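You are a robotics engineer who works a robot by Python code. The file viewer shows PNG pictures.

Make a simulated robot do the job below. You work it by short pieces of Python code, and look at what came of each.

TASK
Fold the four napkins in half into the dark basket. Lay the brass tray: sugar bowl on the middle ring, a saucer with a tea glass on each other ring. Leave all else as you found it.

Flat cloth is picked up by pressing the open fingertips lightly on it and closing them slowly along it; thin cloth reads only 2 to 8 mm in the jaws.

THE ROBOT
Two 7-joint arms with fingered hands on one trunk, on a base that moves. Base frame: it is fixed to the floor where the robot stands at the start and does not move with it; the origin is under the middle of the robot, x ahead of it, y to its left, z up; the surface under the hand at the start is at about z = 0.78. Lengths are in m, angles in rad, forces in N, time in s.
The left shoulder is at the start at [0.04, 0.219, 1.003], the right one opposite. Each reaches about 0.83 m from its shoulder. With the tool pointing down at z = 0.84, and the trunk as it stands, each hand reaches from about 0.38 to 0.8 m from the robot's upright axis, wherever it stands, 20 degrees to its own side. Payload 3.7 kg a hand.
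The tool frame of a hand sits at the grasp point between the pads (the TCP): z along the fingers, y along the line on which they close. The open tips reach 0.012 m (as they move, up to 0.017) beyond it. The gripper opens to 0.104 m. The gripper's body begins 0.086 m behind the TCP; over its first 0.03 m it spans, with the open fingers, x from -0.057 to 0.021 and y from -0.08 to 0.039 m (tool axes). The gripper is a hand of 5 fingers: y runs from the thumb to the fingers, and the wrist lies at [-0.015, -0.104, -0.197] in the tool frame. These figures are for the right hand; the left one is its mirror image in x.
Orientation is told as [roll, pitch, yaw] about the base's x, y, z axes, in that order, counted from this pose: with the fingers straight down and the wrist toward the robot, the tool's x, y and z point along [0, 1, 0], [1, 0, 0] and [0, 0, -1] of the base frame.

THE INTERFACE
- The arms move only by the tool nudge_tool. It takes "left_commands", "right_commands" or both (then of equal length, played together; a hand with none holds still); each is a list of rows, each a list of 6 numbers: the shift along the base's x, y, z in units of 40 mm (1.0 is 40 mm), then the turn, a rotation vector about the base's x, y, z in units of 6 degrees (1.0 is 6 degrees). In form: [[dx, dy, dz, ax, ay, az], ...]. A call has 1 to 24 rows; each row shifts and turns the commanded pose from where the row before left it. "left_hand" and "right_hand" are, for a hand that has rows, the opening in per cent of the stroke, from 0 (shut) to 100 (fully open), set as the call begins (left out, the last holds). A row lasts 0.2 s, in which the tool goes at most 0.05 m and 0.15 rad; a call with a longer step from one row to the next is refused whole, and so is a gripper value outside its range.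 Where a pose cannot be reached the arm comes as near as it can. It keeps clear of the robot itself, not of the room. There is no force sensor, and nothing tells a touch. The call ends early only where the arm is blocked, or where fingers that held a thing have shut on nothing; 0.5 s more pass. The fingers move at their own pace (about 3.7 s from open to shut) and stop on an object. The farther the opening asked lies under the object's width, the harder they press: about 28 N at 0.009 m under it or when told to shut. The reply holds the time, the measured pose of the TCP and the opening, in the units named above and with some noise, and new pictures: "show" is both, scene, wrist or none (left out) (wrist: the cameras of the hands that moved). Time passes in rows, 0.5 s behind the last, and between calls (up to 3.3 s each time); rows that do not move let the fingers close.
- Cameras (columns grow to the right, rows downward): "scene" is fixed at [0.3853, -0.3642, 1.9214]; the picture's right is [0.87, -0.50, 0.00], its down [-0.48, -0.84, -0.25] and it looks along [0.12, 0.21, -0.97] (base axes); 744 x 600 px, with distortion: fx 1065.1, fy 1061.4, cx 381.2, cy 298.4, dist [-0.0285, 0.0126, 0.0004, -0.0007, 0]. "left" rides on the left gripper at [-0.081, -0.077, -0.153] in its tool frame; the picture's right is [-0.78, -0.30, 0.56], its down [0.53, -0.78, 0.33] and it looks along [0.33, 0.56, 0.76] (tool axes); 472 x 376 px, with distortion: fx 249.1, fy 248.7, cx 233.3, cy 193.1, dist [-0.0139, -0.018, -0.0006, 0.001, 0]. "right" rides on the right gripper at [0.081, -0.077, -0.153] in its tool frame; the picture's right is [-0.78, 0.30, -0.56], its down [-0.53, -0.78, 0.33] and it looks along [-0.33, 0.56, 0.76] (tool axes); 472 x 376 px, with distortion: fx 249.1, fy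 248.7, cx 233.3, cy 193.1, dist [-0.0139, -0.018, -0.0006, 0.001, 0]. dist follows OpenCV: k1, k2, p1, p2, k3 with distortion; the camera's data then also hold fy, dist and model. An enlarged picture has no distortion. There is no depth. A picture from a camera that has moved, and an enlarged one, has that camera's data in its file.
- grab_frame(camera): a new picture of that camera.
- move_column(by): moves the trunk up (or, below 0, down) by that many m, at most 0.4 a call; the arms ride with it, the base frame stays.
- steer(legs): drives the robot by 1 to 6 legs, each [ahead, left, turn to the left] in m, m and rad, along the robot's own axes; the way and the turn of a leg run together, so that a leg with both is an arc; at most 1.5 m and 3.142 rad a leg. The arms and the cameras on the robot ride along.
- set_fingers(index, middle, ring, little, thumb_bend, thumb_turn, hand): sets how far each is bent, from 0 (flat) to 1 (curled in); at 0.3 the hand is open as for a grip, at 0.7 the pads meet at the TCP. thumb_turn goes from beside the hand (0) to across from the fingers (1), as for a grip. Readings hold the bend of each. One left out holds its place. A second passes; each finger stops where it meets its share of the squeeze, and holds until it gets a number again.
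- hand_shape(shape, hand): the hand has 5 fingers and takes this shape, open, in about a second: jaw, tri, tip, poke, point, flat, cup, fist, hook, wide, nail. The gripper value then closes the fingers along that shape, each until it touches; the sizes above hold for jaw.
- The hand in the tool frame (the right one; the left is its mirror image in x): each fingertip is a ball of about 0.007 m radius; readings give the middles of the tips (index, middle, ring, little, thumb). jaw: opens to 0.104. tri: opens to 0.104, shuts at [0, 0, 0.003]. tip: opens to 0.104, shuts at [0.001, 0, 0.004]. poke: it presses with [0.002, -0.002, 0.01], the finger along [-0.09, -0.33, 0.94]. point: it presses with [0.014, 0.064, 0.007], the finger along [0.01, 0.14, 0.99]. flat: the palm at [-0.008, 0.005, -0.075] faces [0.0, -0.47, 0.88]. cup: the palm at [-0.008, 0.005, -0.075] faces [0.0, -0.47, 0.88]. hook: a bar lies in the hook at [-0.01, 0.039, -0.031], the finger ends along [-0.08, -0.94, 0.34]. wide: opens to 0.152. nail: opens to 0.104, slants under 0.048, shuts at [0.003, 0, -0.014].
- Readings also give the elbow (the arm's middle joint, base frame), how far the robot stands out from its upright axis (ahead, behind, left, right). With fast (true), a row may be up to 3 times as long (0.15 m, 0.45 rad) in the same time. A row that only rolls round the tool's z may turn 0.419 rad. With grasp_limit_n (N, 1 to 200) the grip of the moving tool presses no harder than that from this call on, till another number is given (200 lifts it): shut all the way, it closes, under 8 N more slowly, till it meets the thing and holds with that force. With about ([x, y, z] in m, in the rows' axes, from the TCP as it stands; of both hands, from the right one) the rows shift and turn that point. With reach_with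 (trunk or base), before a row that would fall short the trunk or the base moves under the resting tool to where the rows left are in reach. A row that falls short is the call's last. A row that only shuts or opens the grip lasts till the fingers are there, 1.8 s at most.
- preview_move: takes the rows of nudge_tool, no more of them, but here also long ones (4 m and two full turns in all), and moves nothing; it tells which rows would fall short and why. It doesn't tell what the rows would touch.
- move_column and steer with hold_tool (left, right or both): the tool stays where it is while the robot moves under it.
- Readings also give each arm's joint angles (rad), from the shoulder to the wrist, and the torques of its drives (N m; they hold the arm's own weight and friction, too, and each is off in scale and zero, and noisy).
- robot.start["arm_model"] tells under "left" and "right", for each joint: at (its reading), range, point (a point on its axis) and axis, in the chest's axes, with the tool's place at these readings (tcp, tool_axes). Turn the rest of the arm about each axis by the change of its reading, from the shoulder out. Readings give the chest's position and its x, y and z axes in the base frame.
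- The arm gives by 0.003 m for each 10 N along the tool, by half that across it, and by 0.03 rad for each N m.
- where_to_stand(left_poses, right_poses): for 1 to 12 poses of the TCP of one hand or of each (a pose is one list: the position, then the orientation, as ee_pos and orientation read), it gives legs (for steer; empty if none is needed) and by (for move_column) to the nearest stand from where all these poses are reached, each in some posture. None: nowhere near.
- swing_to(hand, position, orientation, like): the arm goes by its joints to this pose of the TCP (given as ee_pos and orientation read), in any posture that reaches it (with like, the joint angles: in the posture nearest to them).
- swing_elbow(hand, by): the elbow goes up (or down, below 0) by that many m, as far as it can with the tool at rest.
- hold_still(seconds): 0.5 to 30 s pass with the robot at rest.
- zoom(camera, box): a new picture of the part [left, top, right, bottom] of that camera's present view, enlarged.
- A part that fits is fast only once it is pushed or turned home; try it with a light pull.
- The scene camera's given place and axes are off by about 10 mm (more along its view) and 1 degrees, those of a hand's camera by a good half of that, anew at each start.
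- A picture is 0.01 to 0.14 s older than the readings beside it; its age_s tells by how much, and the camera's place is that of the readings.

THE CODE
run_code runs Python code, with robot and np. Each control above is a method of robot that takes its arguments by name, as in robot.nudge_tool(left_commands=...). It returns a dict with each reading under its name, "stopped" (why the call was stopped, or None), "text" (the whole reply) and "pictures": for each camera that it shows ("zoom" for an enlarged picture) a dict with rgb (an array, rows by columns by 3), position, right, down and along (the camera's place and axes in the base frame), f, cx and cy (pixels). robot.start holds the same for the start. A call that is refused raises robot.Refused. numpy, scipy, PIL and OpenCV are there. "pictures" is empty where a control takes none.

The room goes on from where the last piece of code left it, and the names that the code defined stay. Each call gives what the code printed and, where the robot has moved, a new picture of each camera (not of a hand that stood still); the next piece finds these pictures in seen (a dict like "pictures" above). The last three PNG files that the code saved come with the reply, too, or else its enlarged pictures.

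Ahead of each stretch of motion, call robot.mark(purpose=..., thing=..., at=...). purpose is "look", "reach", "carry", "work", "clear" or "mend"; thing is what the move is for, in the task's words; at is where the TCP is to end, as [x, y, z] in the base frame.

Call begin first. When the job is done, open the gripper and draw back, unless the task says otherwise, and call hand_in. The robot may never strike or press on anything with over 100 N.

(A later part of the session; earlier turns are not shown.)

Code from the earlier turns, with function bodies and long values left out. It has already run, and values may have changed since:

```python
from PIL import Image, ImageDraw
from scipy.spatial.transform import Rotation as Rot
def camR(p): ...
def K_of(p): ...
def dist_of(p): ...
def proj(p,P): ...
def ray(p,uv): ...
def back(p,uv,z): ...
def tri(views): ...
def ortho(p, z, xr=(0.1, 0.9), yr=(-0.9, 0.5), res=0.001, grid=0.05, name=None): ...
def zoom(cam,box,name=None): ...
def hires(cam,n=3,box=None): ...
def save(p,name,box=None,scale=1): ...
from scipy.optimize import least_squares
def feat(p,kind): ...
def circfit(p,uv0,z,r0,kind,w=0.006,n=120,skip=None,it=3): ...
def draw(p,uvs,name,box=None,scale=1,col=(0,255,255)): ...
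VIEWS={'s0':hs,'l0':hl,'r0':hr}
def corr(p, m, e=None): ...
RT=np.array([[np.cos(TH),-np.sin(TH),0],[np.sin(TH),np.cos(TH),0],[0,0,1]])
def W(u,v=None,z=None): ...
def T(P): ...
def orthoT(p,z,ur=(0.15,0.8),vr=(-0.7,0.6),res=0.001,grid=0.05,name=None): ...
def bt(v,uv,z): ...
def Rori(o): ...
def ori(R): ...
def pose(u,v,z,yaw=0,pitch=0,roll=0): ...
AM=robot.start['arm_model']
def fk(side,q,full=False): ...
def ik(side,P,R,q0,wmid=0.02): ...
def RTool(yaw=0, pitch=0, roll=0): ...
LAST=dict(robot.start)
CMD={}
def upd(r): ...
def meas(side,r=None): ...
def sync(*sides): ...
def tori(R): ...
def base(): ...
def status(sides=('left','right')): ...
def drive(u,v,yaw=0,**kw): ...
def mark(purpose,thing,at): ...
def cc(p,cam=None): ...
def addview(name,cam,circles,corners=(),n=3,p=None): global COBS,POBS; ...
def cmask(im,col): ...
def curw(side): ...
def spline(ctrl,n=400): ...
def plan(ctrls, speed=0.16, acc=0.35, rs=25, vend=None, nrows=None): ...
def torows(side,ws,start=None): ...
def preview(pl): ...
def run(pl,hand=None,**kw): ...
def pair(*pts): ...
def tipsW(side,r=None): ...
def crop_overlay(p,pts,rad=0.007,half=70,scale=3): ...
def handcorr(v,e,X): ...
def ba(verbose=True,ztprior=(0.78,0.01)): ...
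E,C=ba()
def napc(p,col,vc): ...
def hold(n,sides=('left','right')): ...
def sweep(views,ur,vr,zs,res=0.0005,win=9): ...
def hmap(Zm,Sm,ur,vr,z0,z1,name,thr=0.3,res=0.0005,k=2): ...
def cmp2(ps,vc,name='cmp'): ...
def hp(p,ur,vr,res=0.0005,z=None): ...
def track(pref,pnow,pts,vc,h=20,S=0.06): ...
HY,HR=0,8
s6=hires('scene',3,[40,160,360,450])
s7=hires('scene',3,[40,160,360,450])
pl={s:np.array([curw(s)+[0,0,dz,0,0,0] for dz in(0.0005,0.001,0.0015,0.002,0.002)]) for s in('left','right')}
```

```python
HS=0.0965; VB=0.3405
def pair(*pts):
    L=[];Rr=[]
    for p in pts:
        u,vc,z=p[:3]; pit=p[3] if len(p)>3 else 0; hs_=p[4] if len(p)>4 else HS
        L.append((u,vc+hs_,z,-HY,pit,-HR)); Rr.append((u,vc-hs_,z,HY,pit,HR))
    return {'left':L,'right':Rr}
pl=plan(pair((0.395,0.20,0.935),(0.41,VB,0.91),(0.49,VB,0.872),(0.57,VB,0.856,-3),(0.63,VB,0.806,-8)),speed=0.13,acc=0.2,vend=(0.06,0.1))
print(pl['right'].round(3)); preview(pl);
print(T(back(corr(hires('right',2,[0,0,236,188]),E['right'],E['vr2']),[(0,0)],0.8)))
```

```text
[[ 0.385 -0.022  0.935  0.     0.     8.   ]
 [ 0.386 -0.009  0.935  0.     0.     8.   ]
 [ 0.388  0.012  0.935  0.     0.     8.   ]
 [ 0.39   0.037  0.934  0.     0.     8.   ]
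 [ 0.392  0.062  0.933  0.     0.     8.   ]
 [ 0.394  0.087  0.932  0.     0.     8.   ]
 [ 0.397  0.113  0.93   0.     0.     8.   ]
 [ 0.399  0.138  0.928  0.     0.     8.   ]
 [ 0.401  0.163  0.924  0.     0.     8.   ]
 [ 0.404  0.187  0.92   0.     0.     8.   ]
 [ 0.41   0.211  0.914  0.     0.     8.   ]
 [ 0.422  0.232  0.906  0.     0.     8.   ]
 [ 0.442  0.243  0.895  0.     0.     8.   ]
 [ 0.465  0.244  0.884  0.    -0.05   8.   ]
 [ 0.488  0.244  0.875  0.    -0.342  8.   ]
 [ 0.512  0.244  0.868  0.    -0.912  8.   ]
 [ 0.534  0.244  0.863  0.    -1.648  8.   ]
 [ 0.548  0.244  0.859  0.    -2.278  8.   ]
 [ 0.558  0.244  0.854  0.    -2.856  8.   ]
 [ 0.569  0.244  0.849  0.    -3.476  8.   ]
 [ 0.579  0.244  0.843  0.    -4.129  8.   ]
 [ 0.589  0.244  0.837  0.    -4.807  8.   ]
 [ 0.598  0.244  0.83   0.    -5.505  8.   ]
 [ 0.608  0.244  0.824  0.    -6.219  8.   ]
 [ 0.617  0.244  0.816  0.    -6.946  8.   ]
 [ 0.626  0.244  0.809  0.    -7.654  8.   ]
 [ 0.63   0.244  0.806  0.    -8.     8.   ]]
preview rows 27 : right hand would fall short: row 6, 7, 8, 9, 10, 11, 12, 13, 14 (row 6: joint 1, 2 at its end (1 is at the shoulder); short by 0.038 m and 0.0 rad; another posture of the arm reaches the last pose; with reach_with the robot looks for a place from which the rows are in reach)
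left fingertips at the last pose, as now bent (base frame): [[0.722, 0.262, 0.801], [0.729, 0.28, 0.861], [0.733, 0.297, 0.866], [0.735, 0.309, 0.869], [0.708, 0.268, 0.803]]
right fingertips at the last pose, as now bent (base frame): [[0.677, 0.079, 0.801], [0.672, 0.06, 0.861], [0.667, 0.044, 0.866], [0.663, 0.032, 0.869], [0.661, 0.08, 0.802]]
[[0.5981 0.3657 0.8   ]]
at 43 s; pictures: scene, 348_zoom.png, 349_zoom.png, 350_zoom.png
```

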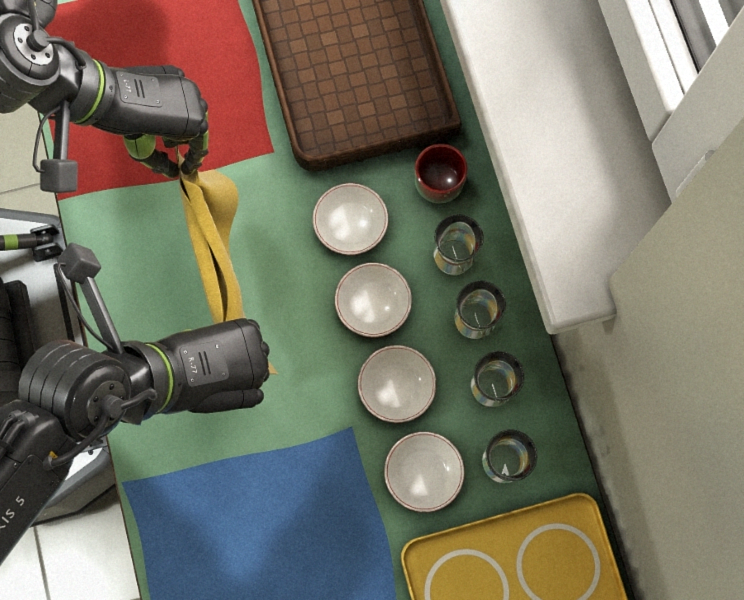

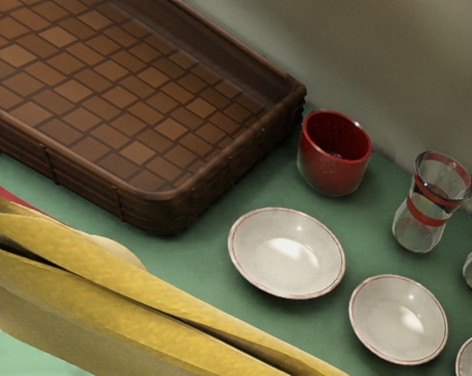

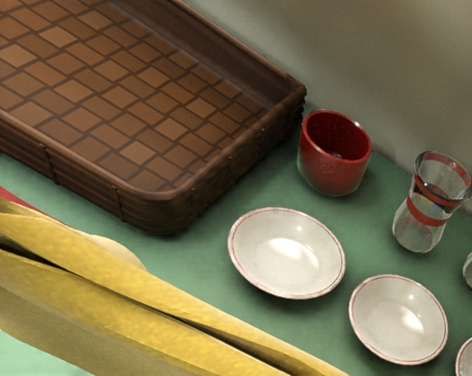

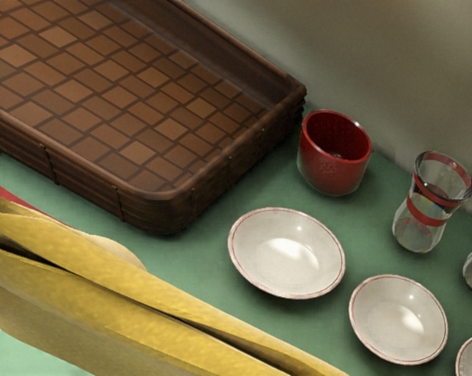

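```python
def toChest(w,b,cz):
    # w: table-frame pose, b: base (u,v,yaw deg)
    Rb=Rot.from_euler('z',b[2],degrees=True).as_matrix()
    return Rb.T@(np.array(w[:3])-[b[0],b[1],cz]),Rb.T@RTool(*w[3:6])
def jac(side,q):
    P,R,pts,ax=fk(side,q,True); return np.vstack([np.cross(ax,P-pts).T,ax.T]),P,R,pts
def selfmotion(side,q,sgn,n=400,step=0.03):
    rg=np.array(AM[side]['range']); P0,R0_=fk(side,q); q=np.array(q,float); out=[]; prev=None
    for i in range(n):
        J,P,R,pts=jac(side,q); nv=np.linalg.svd(J)[2][-1]
        if prev is None:
            dz=fk(side,q+1e-3*nv,True)[2][3,2]-pts[3,2]; nv*=np.sign(dz)*sgn
        elif nv@prev<0: nv=-nv
        prev=nv; q=q+step*nv
        for _ in range(2):
            J,P,R,pts=jac(side,q); q=q+np.linalg.pinv(J)@np.r_[P0-P,Rot.from_matrix(R0_@R.T).as_rotvec()]
        if (q<rg[:,0]).any() or (q>rg[:,1]).any(): break
        out.append(np.r_[q,pts[3]])
    return np.array(out)
qR=np.array(LAST['right_joint angles']); qL=np.array(LAST['left_joint angles'])
print(fk('right',qR)[0], toChest(curw('right'),base(),1.002)[0])
o=selfmotion('right',qR,-1); print(o[::6].round(2),o[-1].round(2))
for P in[(0.42,-0.30,-0.07),(0.42,-0.35,-0.07),(0.42,-0.40,-0.07),(0.39,-0.33,-0.1),(0.39,-0.30,-0.2)]:
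    q,e,mg,el=ik('right',np.array(P),RTool(0,0,8),qR,wmid=0); o=selfmotion('right',q,-1); print(P,q.round(2),'->',o[-1].round(2),len(o))
```

```text
[ 0.4212 -0.2452 -0.0664] [ 0.4226 -0.2501 -0.067 ]
[[-0.23  2.16  0.44  2.2   1.66 -0.85  1.04  0.1  -0.48  0.18]
 [-0.3   2.09  0.55  2.2   1.62 -0.94  1.05  0.1  -0.49  0.15]
 [-0.39  2.03  0.67  2.2   1.58 -1.01  1.05  0.11 -0.5   0.14]
 [-0.49  1.98  0.8   2.2   1.56 -1.08  1.05  0.12 -0.5   0.12]
 [-0.59  1.95  0.93  2.2   1.53 -1.14  1.05  0.12 -0.51  0.1 ]
 [-0.7   1.92  1.06  2.2   1.51 -1.19  1.05  0.13 -0.51  0.09]
 [-0.81  1.9   1.19  2.2   1.49 -1.23  1.04  0.13 -0.51  0.08]
 [-0.93  1.89  1.32  2.2   1.48 -1.27  1.04  0.14 -0.51  0.07]
 [-1.04  1.89  1.45  2.2   1.46 -1.31  1.03  0.14 -0.51  0.06]] [-1.14  1.88  1.56  2.2   1.45 -1.34  1.03  0.14 -0.51  0.05]
(0.42, -0.3, -0.07) [-0.1   1.99  0.31  2.14  1.68 -0.93  0.82] -> [-1.15  1.74  1.56  2.14  1.49 -1.32  0.83  0.11 -0.53  0.03] 58
(0.42, -0.35, -0.07) [ 0.02  1.82  0.24  2.06  1.67 -1.06  0.63] -> [-1.13  1.65  1.54  2.06  1.54 -1.31  0.64  0.08 -0.53  0.02] 60
(0.42, -0.4, -0.07) [-0.09  1.6   0.49  1.95  1.6  -1.29  0.46] -> [-1.15  1.58  1.56  1.95  1.59 -1.31  0.46  0.06 -0.53  0.01] 50
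(0.39, -0.33, -0.1) [ 0.23  2.02 -0.14  2.23  1.69 -0.78  0.73] -> [ 2.91  1.58 -2.56  2.23  1.48 -1.27  0.74  0.06 -0.53  0.01] 140
(0.39, -0.3, -0.2) [-0.16  1.81  0.01  2.34  1.13 -0.79  1.09] -> [-1.15  1.59  1.11  2.34  1.13 -1.01  0.96  0.06 -0.53  0.  ] 54
at 43 s; pictures: none, as the robot has not moved
```

```python
def ik2(side,P,R,q0,margin=0.06):
    rg=np.array(AM[side]['range'])+[margin,-margin]
    if side=='right' and q0[1]>1.6: rg=rg.copy(); rg[1,0]=1.65
    def f(q):
        p,r=fk(side,q); return np.r_[(p-P)*100,Rot.from_matrix(r@R.T).as_rotvec()*20,0.01*(q-q0)]
    s=least_squares(f,np.clip(q0,rg[:,0]+1e-3,rg[:,1]-1e-3),bounds=(rg[:,0],rg[:,1]),max_nfev=40)
    return s.x,np.linalg.norm(s.fun[:6])/100
for pit in(0,15):
 for b in[(-0.04,0.34,0),(0.0,0.34,0),(0.0,0.42,0),(0.0,0.34,15),(-0.02,0.34,25),(0.0,0.40,15),(0.04,0.40,0),(0.04,0.34,10),(0,0.25,30)]:
  for cz in(1.0,0.9):
    w=pair((0.63,VB,0.806,pit))
    a=ik2('right',*toChest(w['right'][0],b,cz),qR); c=ik2('left',*toChest(w['left'][0],b,cz),qL)
    print(pit,b,cz,'R err %.3f'%a[1],a[0].round(2),'L err %.3f'%c[1],c[0].round(2))
```

```text
0 (-0.04, 0.34, 0) 1.0 R err 0.089 [-1.09  2.51  0.86  1.63  1.24 -0.49  1.34] L err 0.000 [ 1.4   0.37 -1.26  1.15  0.97 -1.18  0.82]
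0 (-0.04, 0.34, 0) 0.9 R err 0.068 [-1.09  2.51  1.1   1.53  1.45 -0.71  1.09] L err 0.000 [ 1.58  0.34 -1.22  1.09  1.08 -1.32  0.76]
0 (0.0, 0.34, 0) 1.0 R err 0.065 [-1.09  2.51  0.88  1.69  1.22 -0.56  1.38] L err 0.000 [ 1.37  0.47 -1.26  1.39  0.93 -1.25  0.95]
0 (0.0, 0.34, 0) 0.9 R err 0.045 [-1.09  2.51  1.14  1.59  1.43 -0.81  1.13] L err 0.000 [ 1.55  0.44 -1.21  1.34  1.06 -1.39  0.89]
0 (0.0, 0.42, 0) 1.0 R err 0.024 [-1.09  2.51  0.81  1.56  1.43 -0.56  1.12] L err 0.000 [ 1.39  0.27 -1.28  1.28  0.86 -1.29  1.04]
0 (0.0, 0.42, 0) 0.9 R err 0.006 [-1.09  2.51  1.11  1.42  1.6  -0.89  0.87] L err 0.000 [ 1.58  0.24 -1.24  1.22  1.01 -1.41  0.98]
0 (0.0, 0.34, 15) 1.0 R err 0.000 [-0.91  2.5   0.54  1.68  1.36 -0.59  1.46] L err 0.000 [ 1.49  0.07 -1.43  1.02  1.09 -1.08  0.8 ]
0 (0.0, 0.34, 15) 0.9 R err 0.000 [-0.72  2.5   0.58  1.63  1.7  -0.74  1.16] L err 0.000 [ 1.67  0.04 -1.38  0.95  1.24 -1.2   0.73]
0 (-0.02, 0.34, 25) 1.0 R err 0.000 [-0.75  2.3   0.35  1.76  1.31 -0.61  1.47] L err 0.004 [ 1.56 -0.34 -1.57  0.46  1.42 -0.91  0.46]
0 (-0.02, 0.34, 25) 0.9 R err 0.000 [-0.55  2.31  0.39  1.7   1.63 -0.78  1.17] L err 0.009 [ 1.75 -0.34 -1.57  0.44  1.57 -1.02  0.43]
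0 (0.0, 0.4, 15) 1.0 R err 0.000 [-0.81  2.41  0.39  1.7   1.42 -0.5   1.32] L err 0.000 [ 1.5  -0.08 -1.44  0.92  1.06 -1.09  0.86]
0 (0.0, 0.4, 15) 0.9 R err 0.000 [-0.64  2.38  0.49  1.65  1.72 -0.72  1.01] L err 0.000 [ 1.67 -0.12 -1.36  0.85  1.18 -1.22  0.78]
0 (0.04, 0.4, 0) 1.0 R err 0.010 [-1.09  2.51  0.86  1.67  1.32 -0.66  1.27] L err 0.000 [ 1.4   0.4  -1.33  1.53  0.89 -1.33  1.16]
0 (0.04, 0.4, 0) 0.9 R err 0.000 [-1.    2.51  1.04  1.58  1.56 -0.9   1.03] L err 0.000 [ 1.57  0.37 -1.24  1.47  1.03 -1.47  1.08]
0 (0.04, 0.34, 10) 1.0 R err 0.000 [-0.97  2.51  0.7   1.78  1.25 -0.7   1.53] L err 0.000 [ 1.37  0.29 -1.26  1.4   0.91 -1.27  0.94]
0 (0.04, 0.34, 10) 0.9 R err 0.000 [-0.77  2.51  0.74  1.73  1.59 -0.81  1.26] L err 0.000 [ 1.57  0.27 -1.24  1.34  1.08 -1.38  0.9 ]
0 (0, 0.25, 30) 1.0 R err 0.000 [-0.78  2.38  0.42  1.84  1.22 -0.73  1.74] L err 0.000 [ 1.5  -0.28 -1.28  0.46  1.25 -0.99  0.25]
0 (0, 0.25, 30) 0.9 R err 0.000 [-0.56  2.41  0.43  1.79  1.56 -0.83  1.44] L err 0.001 [ 1.75 -0.34 -1.57  0.3   1.72 -1.06  0.17]
15 (-0.04, 0.34, 0) 1.0 R err 0.077 [-1.09  2.51  0.81  1.71  0.72 -0.48  1.78] L err 0.000 [ 1.33  0.49 -1.31  1.42  0.66 -1.04  1.08]
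15 (-0.04, 0.34, 0) 0.9 R err 0.048 [-1.09  2.51  1.05  1.62  1.05 -0.64  1.4 ] L err 0.000 [ 1.53  0.48 -1.29  1.4   0.85 -1.16  0.99]
15 (0.0, 0.34, 0) 1.0 R err 0.054 [-1.09  2.51  0.83  1.79  0.7  -0.57  1.81] L err 0.000 [ 1.32  0.57 -1.33  1.62  0.62 -1.12  1.18]
15 (0.0, 0.34, 0) 0.9 R err 0.026 [-1.09  2.51  1.1   1.71  1.03 -0.77  1.44] L err 0.000 [ 1.52  0.56 -1.29  1.61  0.82 -1.24  1.1 ]
15 (0.0, 0.42, 0) 1.0 R err 0.009 [-1.09  2.51  0.75  1.69  0.76 -0.53  1.72] L err 0.000 [ 1.32  0.35 -1.33  1.52  0.55 -1.21  1.25]
15 (0.0, 0.42, 0) 0.9 R err 0.000 [-0.93  2.51  0.83  1.64  1.2  -0.62  1.33] L err 0.000 [ 1.56  0.35 -1.34  1.5   0.77 -1.29  1.2 ]
15 (0.0, 0.34, 15) 1.0 R err 0.000 [-0.91  2.46  0.51  1.88  0.66 -0.7   2.06] L err 0.000 [ 1.47  0.2  -1.53  1.32  0.76 -0.92  1.13]
15 (0.0, 0.34, 15) 0.9 R err 0.000 [-0.67  2.46  0.52  1.87  1.07 -0.69  1.71] L err 0.000 [ 1.67  0.19 -1.51  1.3   0.98 -1.01  1.04]
15 (-0.02, 0.34, 25) 1.0 R err 0.000 [-0.87  2.1   0.53  1.95  0.66 -0.83  1.84] L err 0.000 [ 1.48 -0.13 -1.55  0.93  0.93 -0.77  0.89]
15 (-0.02, 0.34, 25) 0.9 R err 0.000 [-0.51  2.22  0.38  1.93  1.03 -0.78  1.63] L err 0.000 [ 1.63 -0.14 -1.42  0.9   1.06 -0.92  0.77]
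15 (0.0, 0.4, 15) 1.0 R err 0.000 [-0.91  2.21  0.55  1.9   0.66 -0.69  1.82] L err 0.000 [ 1.45  0.05 -1.5   1.24  0.7  -0.99  1.17]
15 (0.0, 0.4, 15) 0.9 R err 0.000 [-0.59  2.28  0.46  1.89  1.08 -0.66  1.54] L err 0.000 [ 1.68  0.04 -1.51  1.22  0.95 -1.04  1.11]
15 (0.04, 0.4, 0) 1.0 R err 0.000 [-1.09  2.5   0.79  1.84  0.69 -0.68  1.82] L err 0.000 [ 1.36  0.47 -1.41  1.73  0.56 -1.26  1.36]
15 (0.04, 0.4, 0) 0.9 R err 0.000 [-0.85  2.51  0.79  1.82  1.09 -0.67  1.53] L err 0.000 [ 1.55  0.46 -1.33  1.72  0.77 -1.37  1.27]
15 (0.04, 0.34, 10) 1.0 R err 0.000 [-0.98  2.48  0.65  1.97  0.65 -0.81  2.04] L err 0.000 [ 1.29  0.39 -1.31  1.62  0.59 -1.15  1.14]
15 (0.04, 0.34, 10) 0.9 R err 0.000 [-0.72  2.48  0.66  1.95  1.03 -0.77  1.75] L err 0.000 [ 1.49  0.37 -1.26  1.61  0.79 -1.27  1.08]
15 (0, 0.25, 30) 1.0 R err 0.000 [-0.91  2.24  0.59  2.02  0.68 -1.01  2.03] L err 0.000 [ 1.44 -0.02 -1.45  0.98  1.   -0.75  0.66]
15 (0, 0.25, 30) 0.9 R err 0.000 [-0.59  2.3   0.51  2.    1.02 -0.97  1.82] L err 0.000 [ 1.6  -0.04 -1.37  0.96  1.15 -0.89  0.59]
at 43 s; pictures: none, as the robot has not moved
```

```python
for b in[(-0.02,0.40,15),(-0.02,0.40,20),(-0.01,0.39,17),(-0.03,0.42,18),(0,0.38,15)]:
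    print(b)
    for w in[(0.44,VB,0.90,0),(0.5,VB,0.872,0),(0.57,VB,0.85,0),(0.63,VB,0.806,0),(0.63,VB,0.806,-6),(0.64,VB,0.85,0)]:
        w=pair(w); a=ik2('right',*toChest(w['right'][0],b,1.002),qR,0.1); c=ik2('left',*toChest(w['left'][0],b,1.002),qL,0.1)
        print('   R err %.3f'%a[1],a[0].round(2),'L err %.3f'%c[1],c[0].round(2))
print(bt('l0',[(370,1012),(360,1155),(255,1095),(365,1068)],0.0),bt('l1',[(445,1030),(305,1105)],0.0))
```

```text
(-0.02, 0.4, 15)
   R err 0.000 [-0.19  2.14  0.33  2.34  1.41 -0.94  1.45] L err 0.000 [ 1.64  0.22 -1.36  1.79  1.1  -1.49  1.34]
   R err 0.000 [-0.43  2.2   0.38  2.14  1.34 -0.81  1.43] L err 0.000 [ 1.6   0.15 -1.4   1.56  1.06 -1.36  1.2 ]
   R err 0.000 [-0.63  2.34  0.38  1.87  1.43 -0.62  1.33] L err 0.000 [ 1.57  0.03 -1.43  1.19  1.07 -1.21  1.  ]
   R err 0.000 [-0.86  2.44  0.41  1.61  1.52 -0.48  1.23] L err 0.000 [ 1.5  -0.16 -1.42  0.74  1.09 -1.04  0.75]
   R err 0.000 [-0.91  2.44  0.48  1.51  1.79 -0.58  0.95] L err 0.000 [ 1.53 -0.29 -1.34  0.45  1.19 -1.1   0.55]
   R err 0.000 [-0.8   2.45  0.44  1.55  1.71 -0.55  1.03] L err 0.000 [ 1.58 -0.22 -1.36  0.6   1.15 -1.08  0.65]
(-0.02, 0.4, 20)
   R err 0.000 [ 0.05  2.04  0.12  2.39  1.4  -1.02  1.43] L err 0.000 [ 1.66  0.12 -1.37  1.72  1.11 -1.45  1.29]
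   R err 0.000 [-0.26  2.05  0.25  2.21  1.3  -0.91  1.4 ] L err 0.000 [ 1.61  0.05 -1.42  1.47  1.08 -1.32  1.15]
   R err 0.000 [-0.52  2.16  0.33  1.95  1.35 -0.74  1.32] L err 0.000 [ 1.57 -0.1  -1.43  1.07  1.1  -1.18  0.92]
   R err 0.000 [-0.78  2.28  0.37  1.69  1.4  -0.55  1.27] L err 0.005 [ 1.56 -0.3  -1.57  0.59  1.29 -0.94  0.68]
   R err 0.000 [-0.8   2.33  0.37  1.59  1.71 -0.58  1.01] L err 0.018 [ 1.57 -0.3  -1.57  0.56  1.38 -0.98  0.63]
   R err 0.000 [-0.7   2.31  0.37  1.64  1.6  -0.6   1.09] L err 0.012 [ 1.64 -0.3  -1.57  0.57  1.37 -0.96  0.65]
(-0.01, 0.39, 17)
   R err 0.000 [-0.12  2.12  0.29  2.39  1.4  -0.97  1.51] L err 0.000 [ 1.65  0.22 -1.36  1.82  1.11 -1.48  1.33]
   R err 0.000 [-0.37  2.16  0.35  2.21  1.31 -0.86  1.48] L err 0.000 [ 1.6   0.15 -1.41  1.58  1.07 -1.35  1.2 ]
   R err 0.000 [-0.59  2.28  0.38  1.94  1.36 -0.69  1.39] L err 0.000 [ 1.57  0.03 -1.43  1.23  1.08 -1.21  1.  ]
   R err 0.000 [-0.82  2.39  0.39  1.69  1.41 -0.52  1.33] L err 0.000 [ 1.5  -0.16 -1.42  0.79  1.09 -1.05  0.76]
   R err 0.000 [-0.84  2.43  0.39  1.59  1.75 -0.55  1.05] L err 0.000 [ 1.52 -0.27 -1.36  0.53  1.18 -1.11  0.58]
   R err 0.000 [-0.76  2.39  0.43  1.63  1.6  -0.59  1.14] L err 0.000 [ 1.58 -0.21 -1.37  0.66  1.15 -1.09  0.66]
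(-0.03, 0.42, 18)
   R err 0.000 [ 0.03  2.03  0.12  2.33  1.41 -0.98  1.34] L err 0.000 [ 1.66  0.09 -1.38  1.67  1.1  -1.45  1.31]
   R err 0.000 [-0.29  2.06  0.26  2.14  1.34 -0.86  1.31] L err 0.000 [ 1.61  0.02 -1.42  1.42  1.07 -1.32  1.16]
   R err 0.000 [-0.55  2.21  0.32  1.87  1.42 -0.67  1.23] L err 0.000 [ 1.58 -0.13 -1.43  1.01  1.09 -1.17  0.93]
   R err 0.000 [-0.82  2.32  0.36  1.61  1.53 -0.49  1.14] L err 0.010 [ 1.55 -0.3  -1.57  0.58  1.27 -0.93  0.71]
   R err 0.000 [-0.84  2.38  0.35  1.5   1.87 -0.54  0.86] L err 0.023 [ 1.57 -0.3  -1.57  0.55  1.36 -0.97  0.66]
   R err 0.000 [-0.75  2.33  0.39  1.55  1.71 -0.57  0.96] L err 0.017 [ 1.64 -0.3  -1.57  0.56  1.34 -0.95  0.68]
(0, 0.38, 15)
   R err 0.000 [-0.21  2.21  0.38  2.4   1.4  -0.93  1.57] L err 0.000 [ 1.65  0.3  -1.35  1.9   1.12 -1.51  1.37]
   R err 0.000 [-0.41  2.28  0.37  2.22  1.31 -0.79  1.56] L err 0.000 [ 1.6   0.24 -1.4   1.68  1.06 -1.38  1.23]
   R err 0.000 [-0.6   2.39  0.37  1.95  1.36 -0.63  1.47] L err 0.000 [ 1.56  0.12 -1.43  1.34  1.06 -1.24  1.05]
   R err 0.000 [-0.85  2.43  0.45  1.7   1.38 -0.54  1.38] L err 0.000 [ 1.49 -0.03 -1.44  0.96  1.07 -1.08  0.84]
   R err 0.000 [-0.88  2.45  0.49  1.6   1.68 -0.59  1.11] L err 0.000 [ 1.51 -0.11 -1.39  0.78  1.16 -1.15  0.71]
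   R err 0.000 [-0.78  2.45  0.46  1.65  1.59 -0.58  1.19] L err 0.000 [ 1.57 -0.07 -1.39  0.87  1.13 -1.13  0.77]
[[0.4672 1.7597 0.    ]
 [0.2066 1.7444 0.    ]
 [0.3124 2.2006 0.    ]
 [0.3602 1.7574 0.    ]] [[0.7443 1.5547 0.    ]
 [0.7402 2.0517 0.    ]]
at 43 s; pictures: none, as the robot has not moved
```

```python
rel={s:toChest(curw(s),base(),0) for s in('left','right')}
r=drive(-0.005,0.38,16); status()
b=base(); Rb=Rot.from_euler('z',b[2],degrees=True).as_matrix()
for s in rel: CMD[s]=(W(Rb@rel[s][0]+[b[0],b[1],0]),RT@Rb@rel[s][1]); print(s,curw(s),T(meas(s)[0]))
pl=plan(pair((0.445,VB,0.895),(0.50,VB,0.872),(0.57,VB,0.856,-2),(0.63,VB,0.806,-5)),speed=0.10,acc=0.2,vend=(0.06,0.1),rs=18)
print(np.linalg.norm(pl['left'][:,:3]-pl['right'][:,:3],axis=1).round(4)); print(pl['right'].round(3)); preview(pl);
```

```text
leg [0.0548 0.1526 0.2783]
t 44.8 stopped None base [-0.0039  0.3793 16.097 ] chest z 1.0021
  left [0.4161 0.4445 0.933 ] ypr [16.  -0.3 -8.2] open 0.0024 meas-cmd mm [0. 0. 0.] 
     q [1.74, 0.239, -1.314, 1.929, 1.168, -1.73, 1.662] tau [14.56, -0.11, 4.94, -1.21, -0.6, -0.05, 0.02] elbow [0.25 0.74 1.06]
  right [0.4693 0.2574 0.9335] ypr [15.9 -0.5  8.1] open 0.0042 meas-cmd mm [0. 0. 0.] 
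     q [-0.22, 2.175, 0.428, 2.197, 1.682, -0.838, 1.031] tau [11.14, 5.12, 4.52, -4.24, -0.52, 0.36, 0.06] elbow [ 0.22 -0.05  1.18]
left [ 0.4181  0.4416  0.935  16.0428 -0.     -8.    ] [0.4161 0.4445 0.933 ]
right [ 0.4714  0.2561  0.935  16.0428 -0.      8.    ] [0.4693 0.2574 0.9335]
[0.1926 0.1918 0.1912 0.1912 0.1919 0.1929 0.193  0.193  0.193  0.193  0.193  0.193  0.193  0.193  0.193  0.193  0.193  0.193  0.193  0.193 ]
[[ 0.47   0.255  0.933 15.122  0.     8.   ]
 [ 0.467  0.254  0.927 12.907  0.     8.   ]
 [ 0.462  0.251  0.918  9.588  0.     8.   ]
 [ 0.459  0.249  0.909  6.146  0.     8.   ]
 [ 0.459  0.246  0.898  2.704  0.     8.   ]
 [ 0.466  0.244  0.887  0.25   0.     8.   ]
 [ 0.483  0.244  0.879  0.    -0.036  8.   ]
 [ 0.501  0.244  0.873  0.    -0.241  8.   ]
 [ 0.52   0.244  0.868  0.    -0.601  8.   ]
 [ 0.538  0.244  0.863  0.    -1.08   8.   ]
 [ 0.55   0.244  0.859  0.    -1.485  8.   ]
 [ 0.561  0.244  0.854  0.    -1.868  8.   ]
 [ 0.571  0.244  0.849  0.    -2.267  8.   ]
 [ 0.58   0.244  0.843  0.    -2.679  8.   ]
 [ 0.59   0.244  0.837  0.    -3.099  8.   ]
 [ 0.599  0.244  0.83   0.    -3.525  8.   ]
 [ 0.609  0.244  0.823  0.    -3.956  8.   ]
 [ 0.618  0.244  0.816  0.    -4.391  8.   ]
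 [ 0.626  0.244  0.809  0.    -4.807  8.   ]
 [ 0.63   0.244  0.806  0.    -5.     8.   ]]
preview rows 20 : every row is in reach
left fingertips at the last pose, as now bent (base frame): [[0.72, 0.264, 0.802], [0.725, 0.282, 0.862], [0.728, 0.299, 0.866], [0.731, 0.312, 0.87], [0.706, 0.269, 0.803]]
right fingertips at the last pose, as now bent (base frame): [[0.675, 0.08, 0.801], [0.668, 0.062, 0.862], [0.662, 0.046, 0.866], [0.658, 0.034, 0.87], [0.66, 0.081, 0.802]]
at 45 s; pictures: scene, right, left
```

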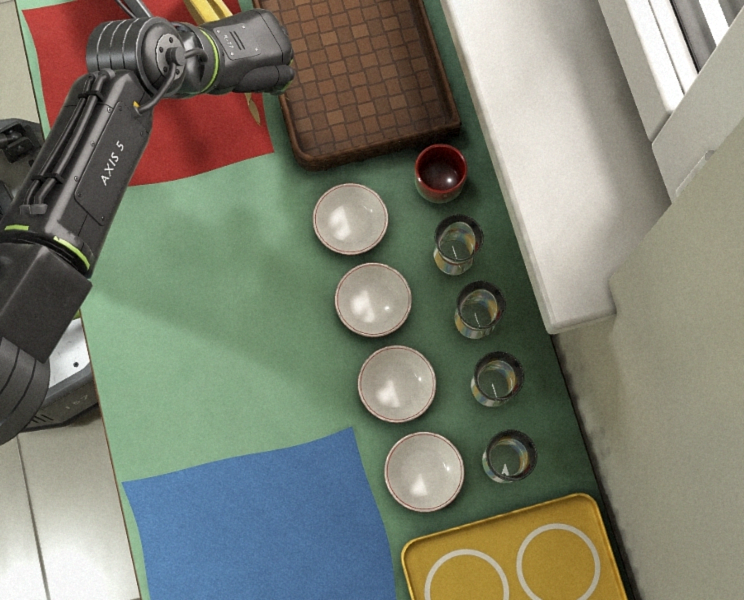

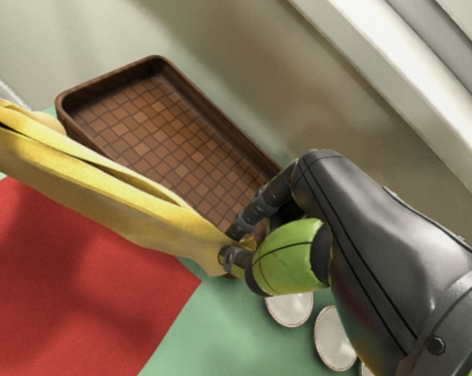

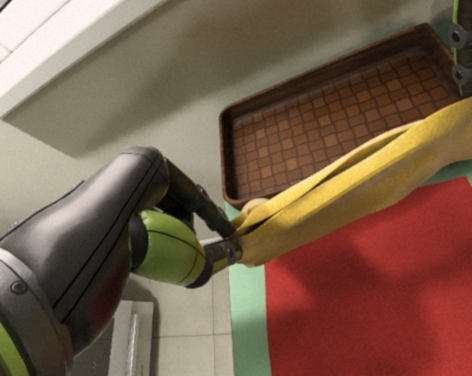

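```python
for s in('left','right'):
    P,R=CMD[s]; m=meas(s)[0]; CMD[s]=(np.array([m[0],m[1],P[2]]),R)
l9=hires('left',2); r9=hires('right',2)
a=[orthoT(cc(p),0.817,ur=(0.46,0.74),vr=(0.1,0.58),res=0.0006,grid=0.02) for p in[l9,r9,VIEWS['s1']]]
Image.fromarray(np.vstack(a)).save('b_rim.png'); save(l9,'l9')
```

```text
at 47 s; pictures: b_rim.png, l9.png
```

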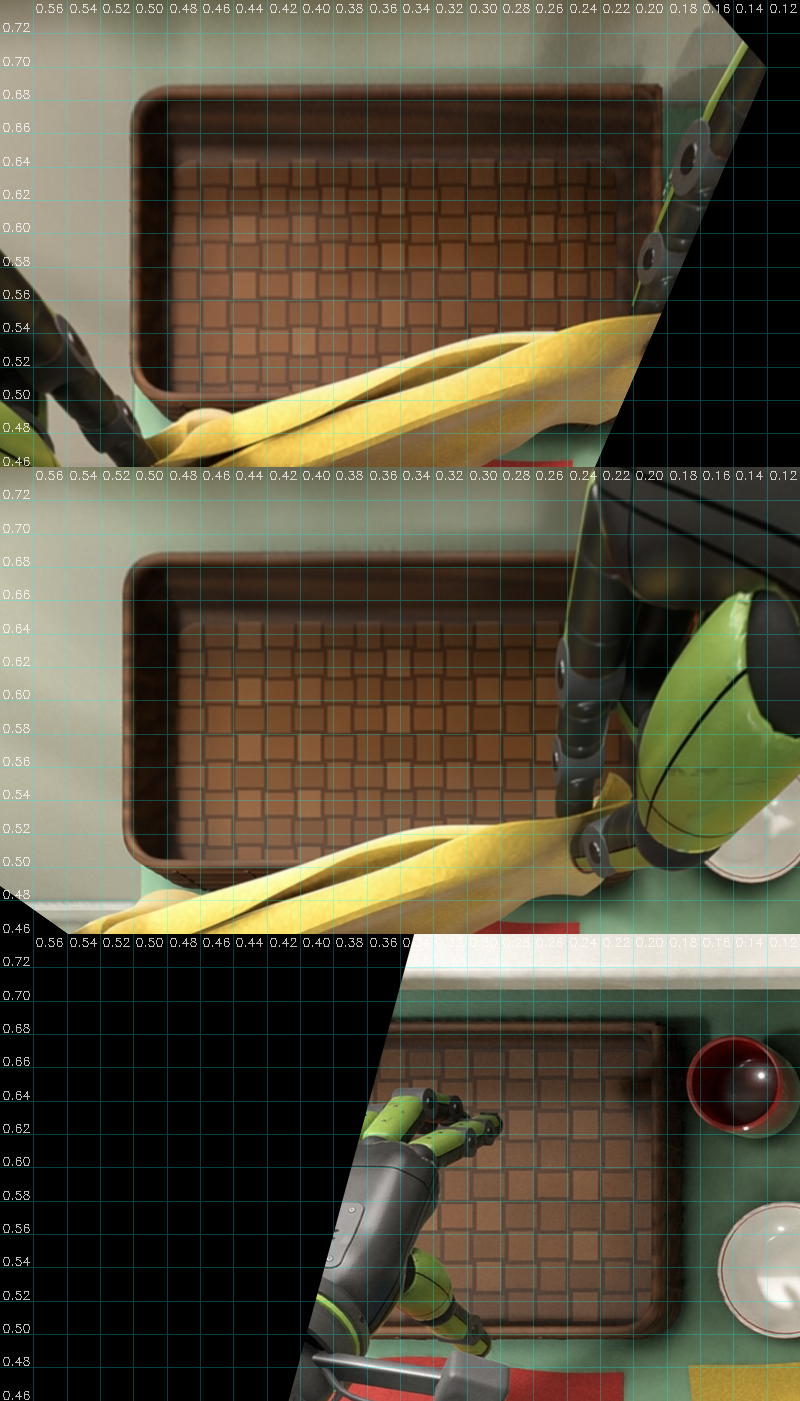

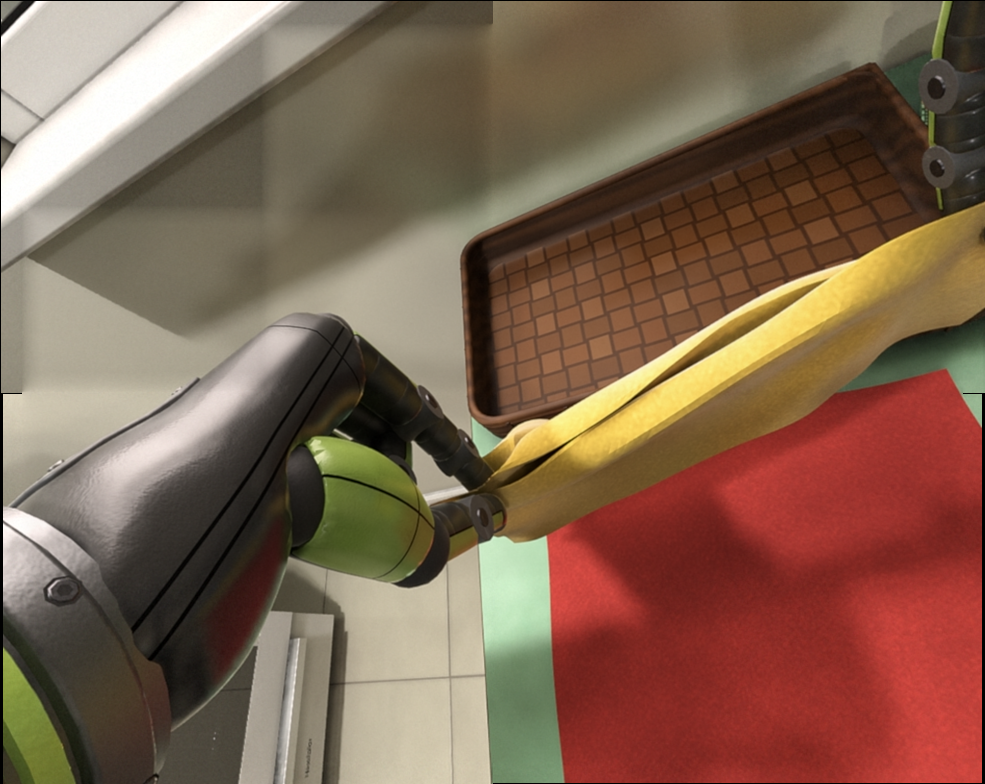

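```python
VB=0.342
pl=plan(pair((0.445,VB,0.895),(0.50,VB,0.872),(0.57,VB,0.856,-2),(0.63,VB,0.806,-5)),speed=0.10,acc=0.2,vend=(0.06,0.1),rs=18)
r=run(pl); status()
l10=hires('left',2); r10=hires('right',2); save(l10,'l10'); save(r10,'r10')
```

```text
t 51.1 stopped None base [-0.0038  0.3793 16.097 ] chest z 1.0027
  left [0.6304 0.4375 0.8034] ypr [ 0.1 -5.  -8. ] open 0.0024 meas-cmd mm [ 0.4 -1.  -2.6] 
     q [1.534, -0.115, -1.463, 0.778, 1.223, -1.096, 0.714] tau [19.19, 0.34, 3.71, 1.07, -0.2, 0.55, 0.04] elbow [0.29 0.63 0.99]
  right [0.63   0.2451 0.8041] ypr [ 0.1 -5.5  8.4] open 0.0046 meas-cmd mm [ 0.  -0.4 -1.9] 
     q [-0.899, 2.393, 0.545, 1.623, 1.592, -0.637, 1.154] tau [19.43, 2.54, 4.89, -2.86, -0.43, 0.48, 0.11] elbow [0.34 0.03 1.14]
at 51 s; pictures: scene, right, left, l10.png, r10.png
```

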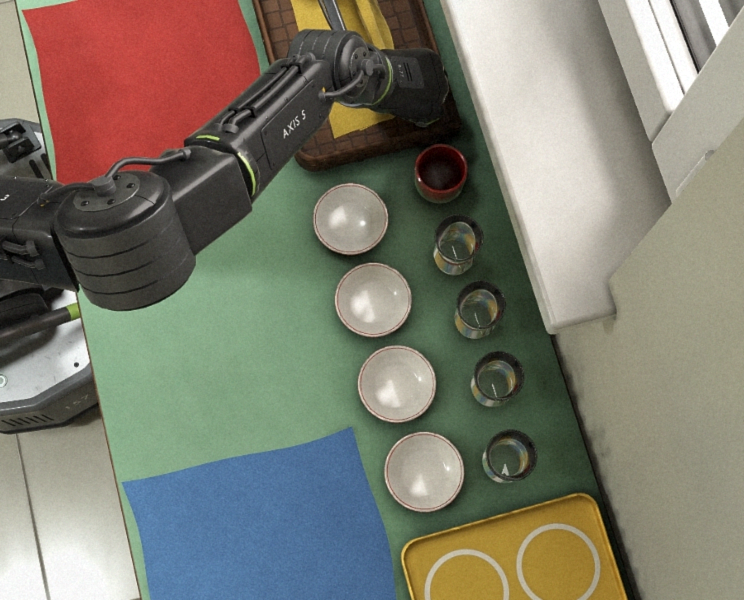

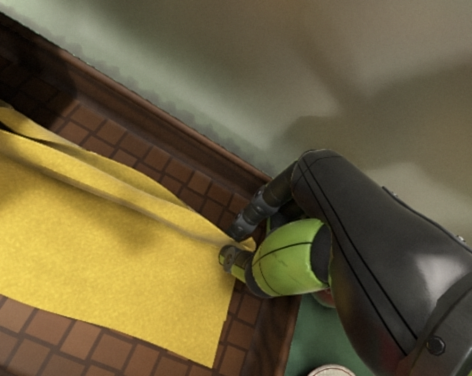

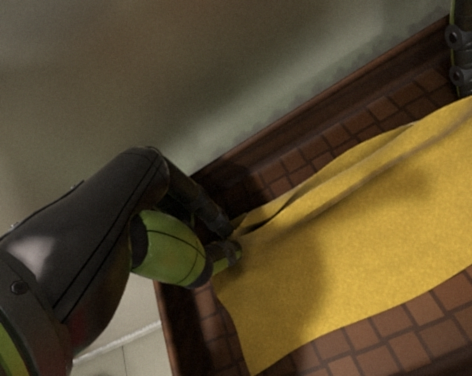

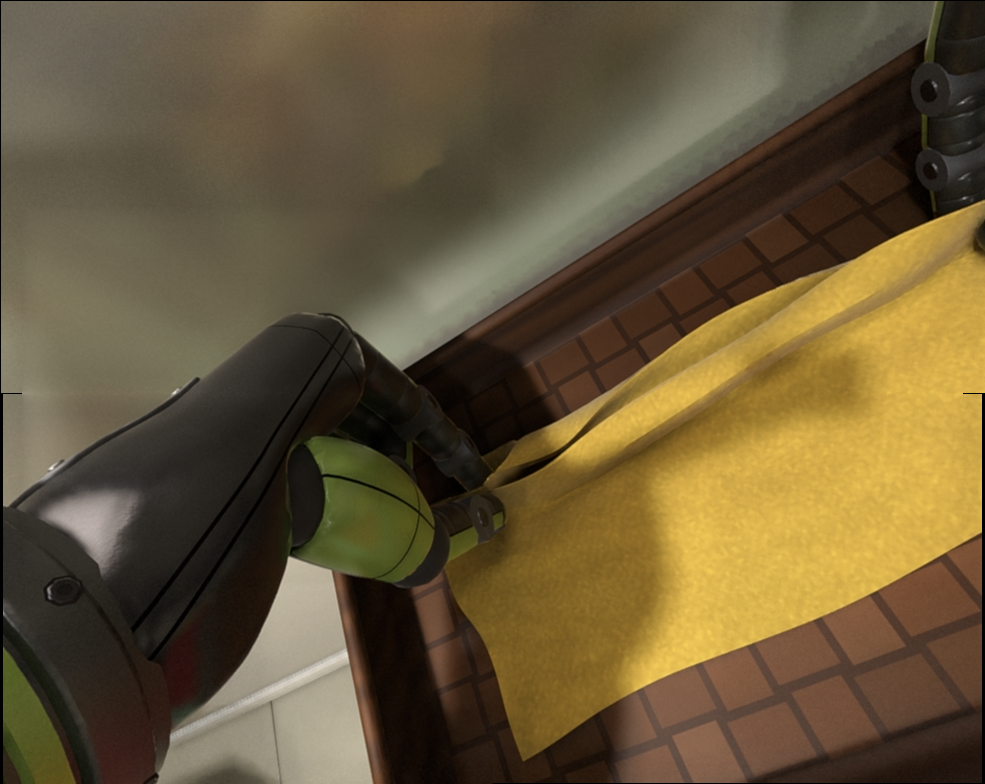

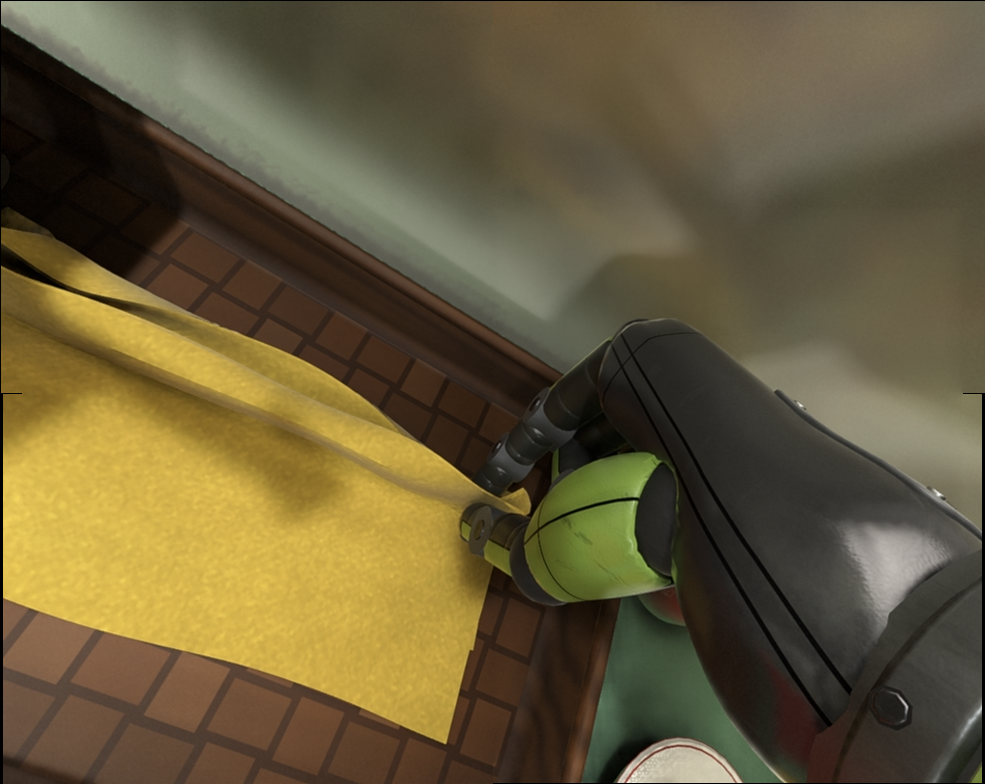

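```python
mark('clear','yellow napkin',(0.56,0.44,0.90))
pl=plan(pair((0.64,VB,0.806,-5)),nrows=4)
r=run(pl,hand=20); status(); print(LAST['left_fingertips'],LAST['right_fingertips'],sep='\n')
l11=hires('left',2); r11=hires('right',2); save(l11,'l11'); save(r11,'r11')
def bview(ps,z=0.789,name='bv'):
    Image.fromarray(np.vstack([orthoT(cc(p),z,ur=(0.48,0.71),vr=(0.16,0.52),res=0.0004,grid=0.02) for p in ps])).save(name+'.png')
bview([l11,r11])
```

```text
t 52.4 stopped None base [-0.0038  0.3793 16.097 ] chest z 1.0027
  left [0.6407 0.4379 0.8039] ypr [ 0.1 -5.  -8. ] open 0.0233 meas-cmd mm [ 0.7 -0.6 -2.1] 
     q [1.536, -0.164, -1.447, 0.665, 1.241, -1.082, 0.644] tau [19.19, -0.56, 3.12, 1.34, -0.14, 0.55, 0.03] elbow [0.29 0.62 0.99]
  right [0.6403 0.2451 0.804 ] ypr [ 0.1 -5.5  8.4] open 0.0209 meas-cmd mm [ 0.3 -0.4 -2. ] 
     q [-0.925, 2.403, 0.562, 1.574, 1.625, -0.639, 1.112] tau [18.73, 3.06, 5.24, -3.59, -0.31, 0.51, 0.04] elbow [0.35 0.04 1.14]
[[-0.0001, 0.0179, 0.004], [0.0092, -0.004, -0.047], [0.0254, -0.0071, -0.0557], [0.0357, -0.0083, -0.0618], [-0.0003, -0.0192, 0.0021]]
[[-0.0002, 0.018, 0.0042], [-0.0074, -0.0043, -0.0472], [-0.0252, -0.0067, -0.0548], [-0.0355, -0.0092, -0.0618], [-0.0008, -0.0188, 0.0034]]
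at 52 s; pictures: scene, right, left, l11.png, r11.png, bv.png
```

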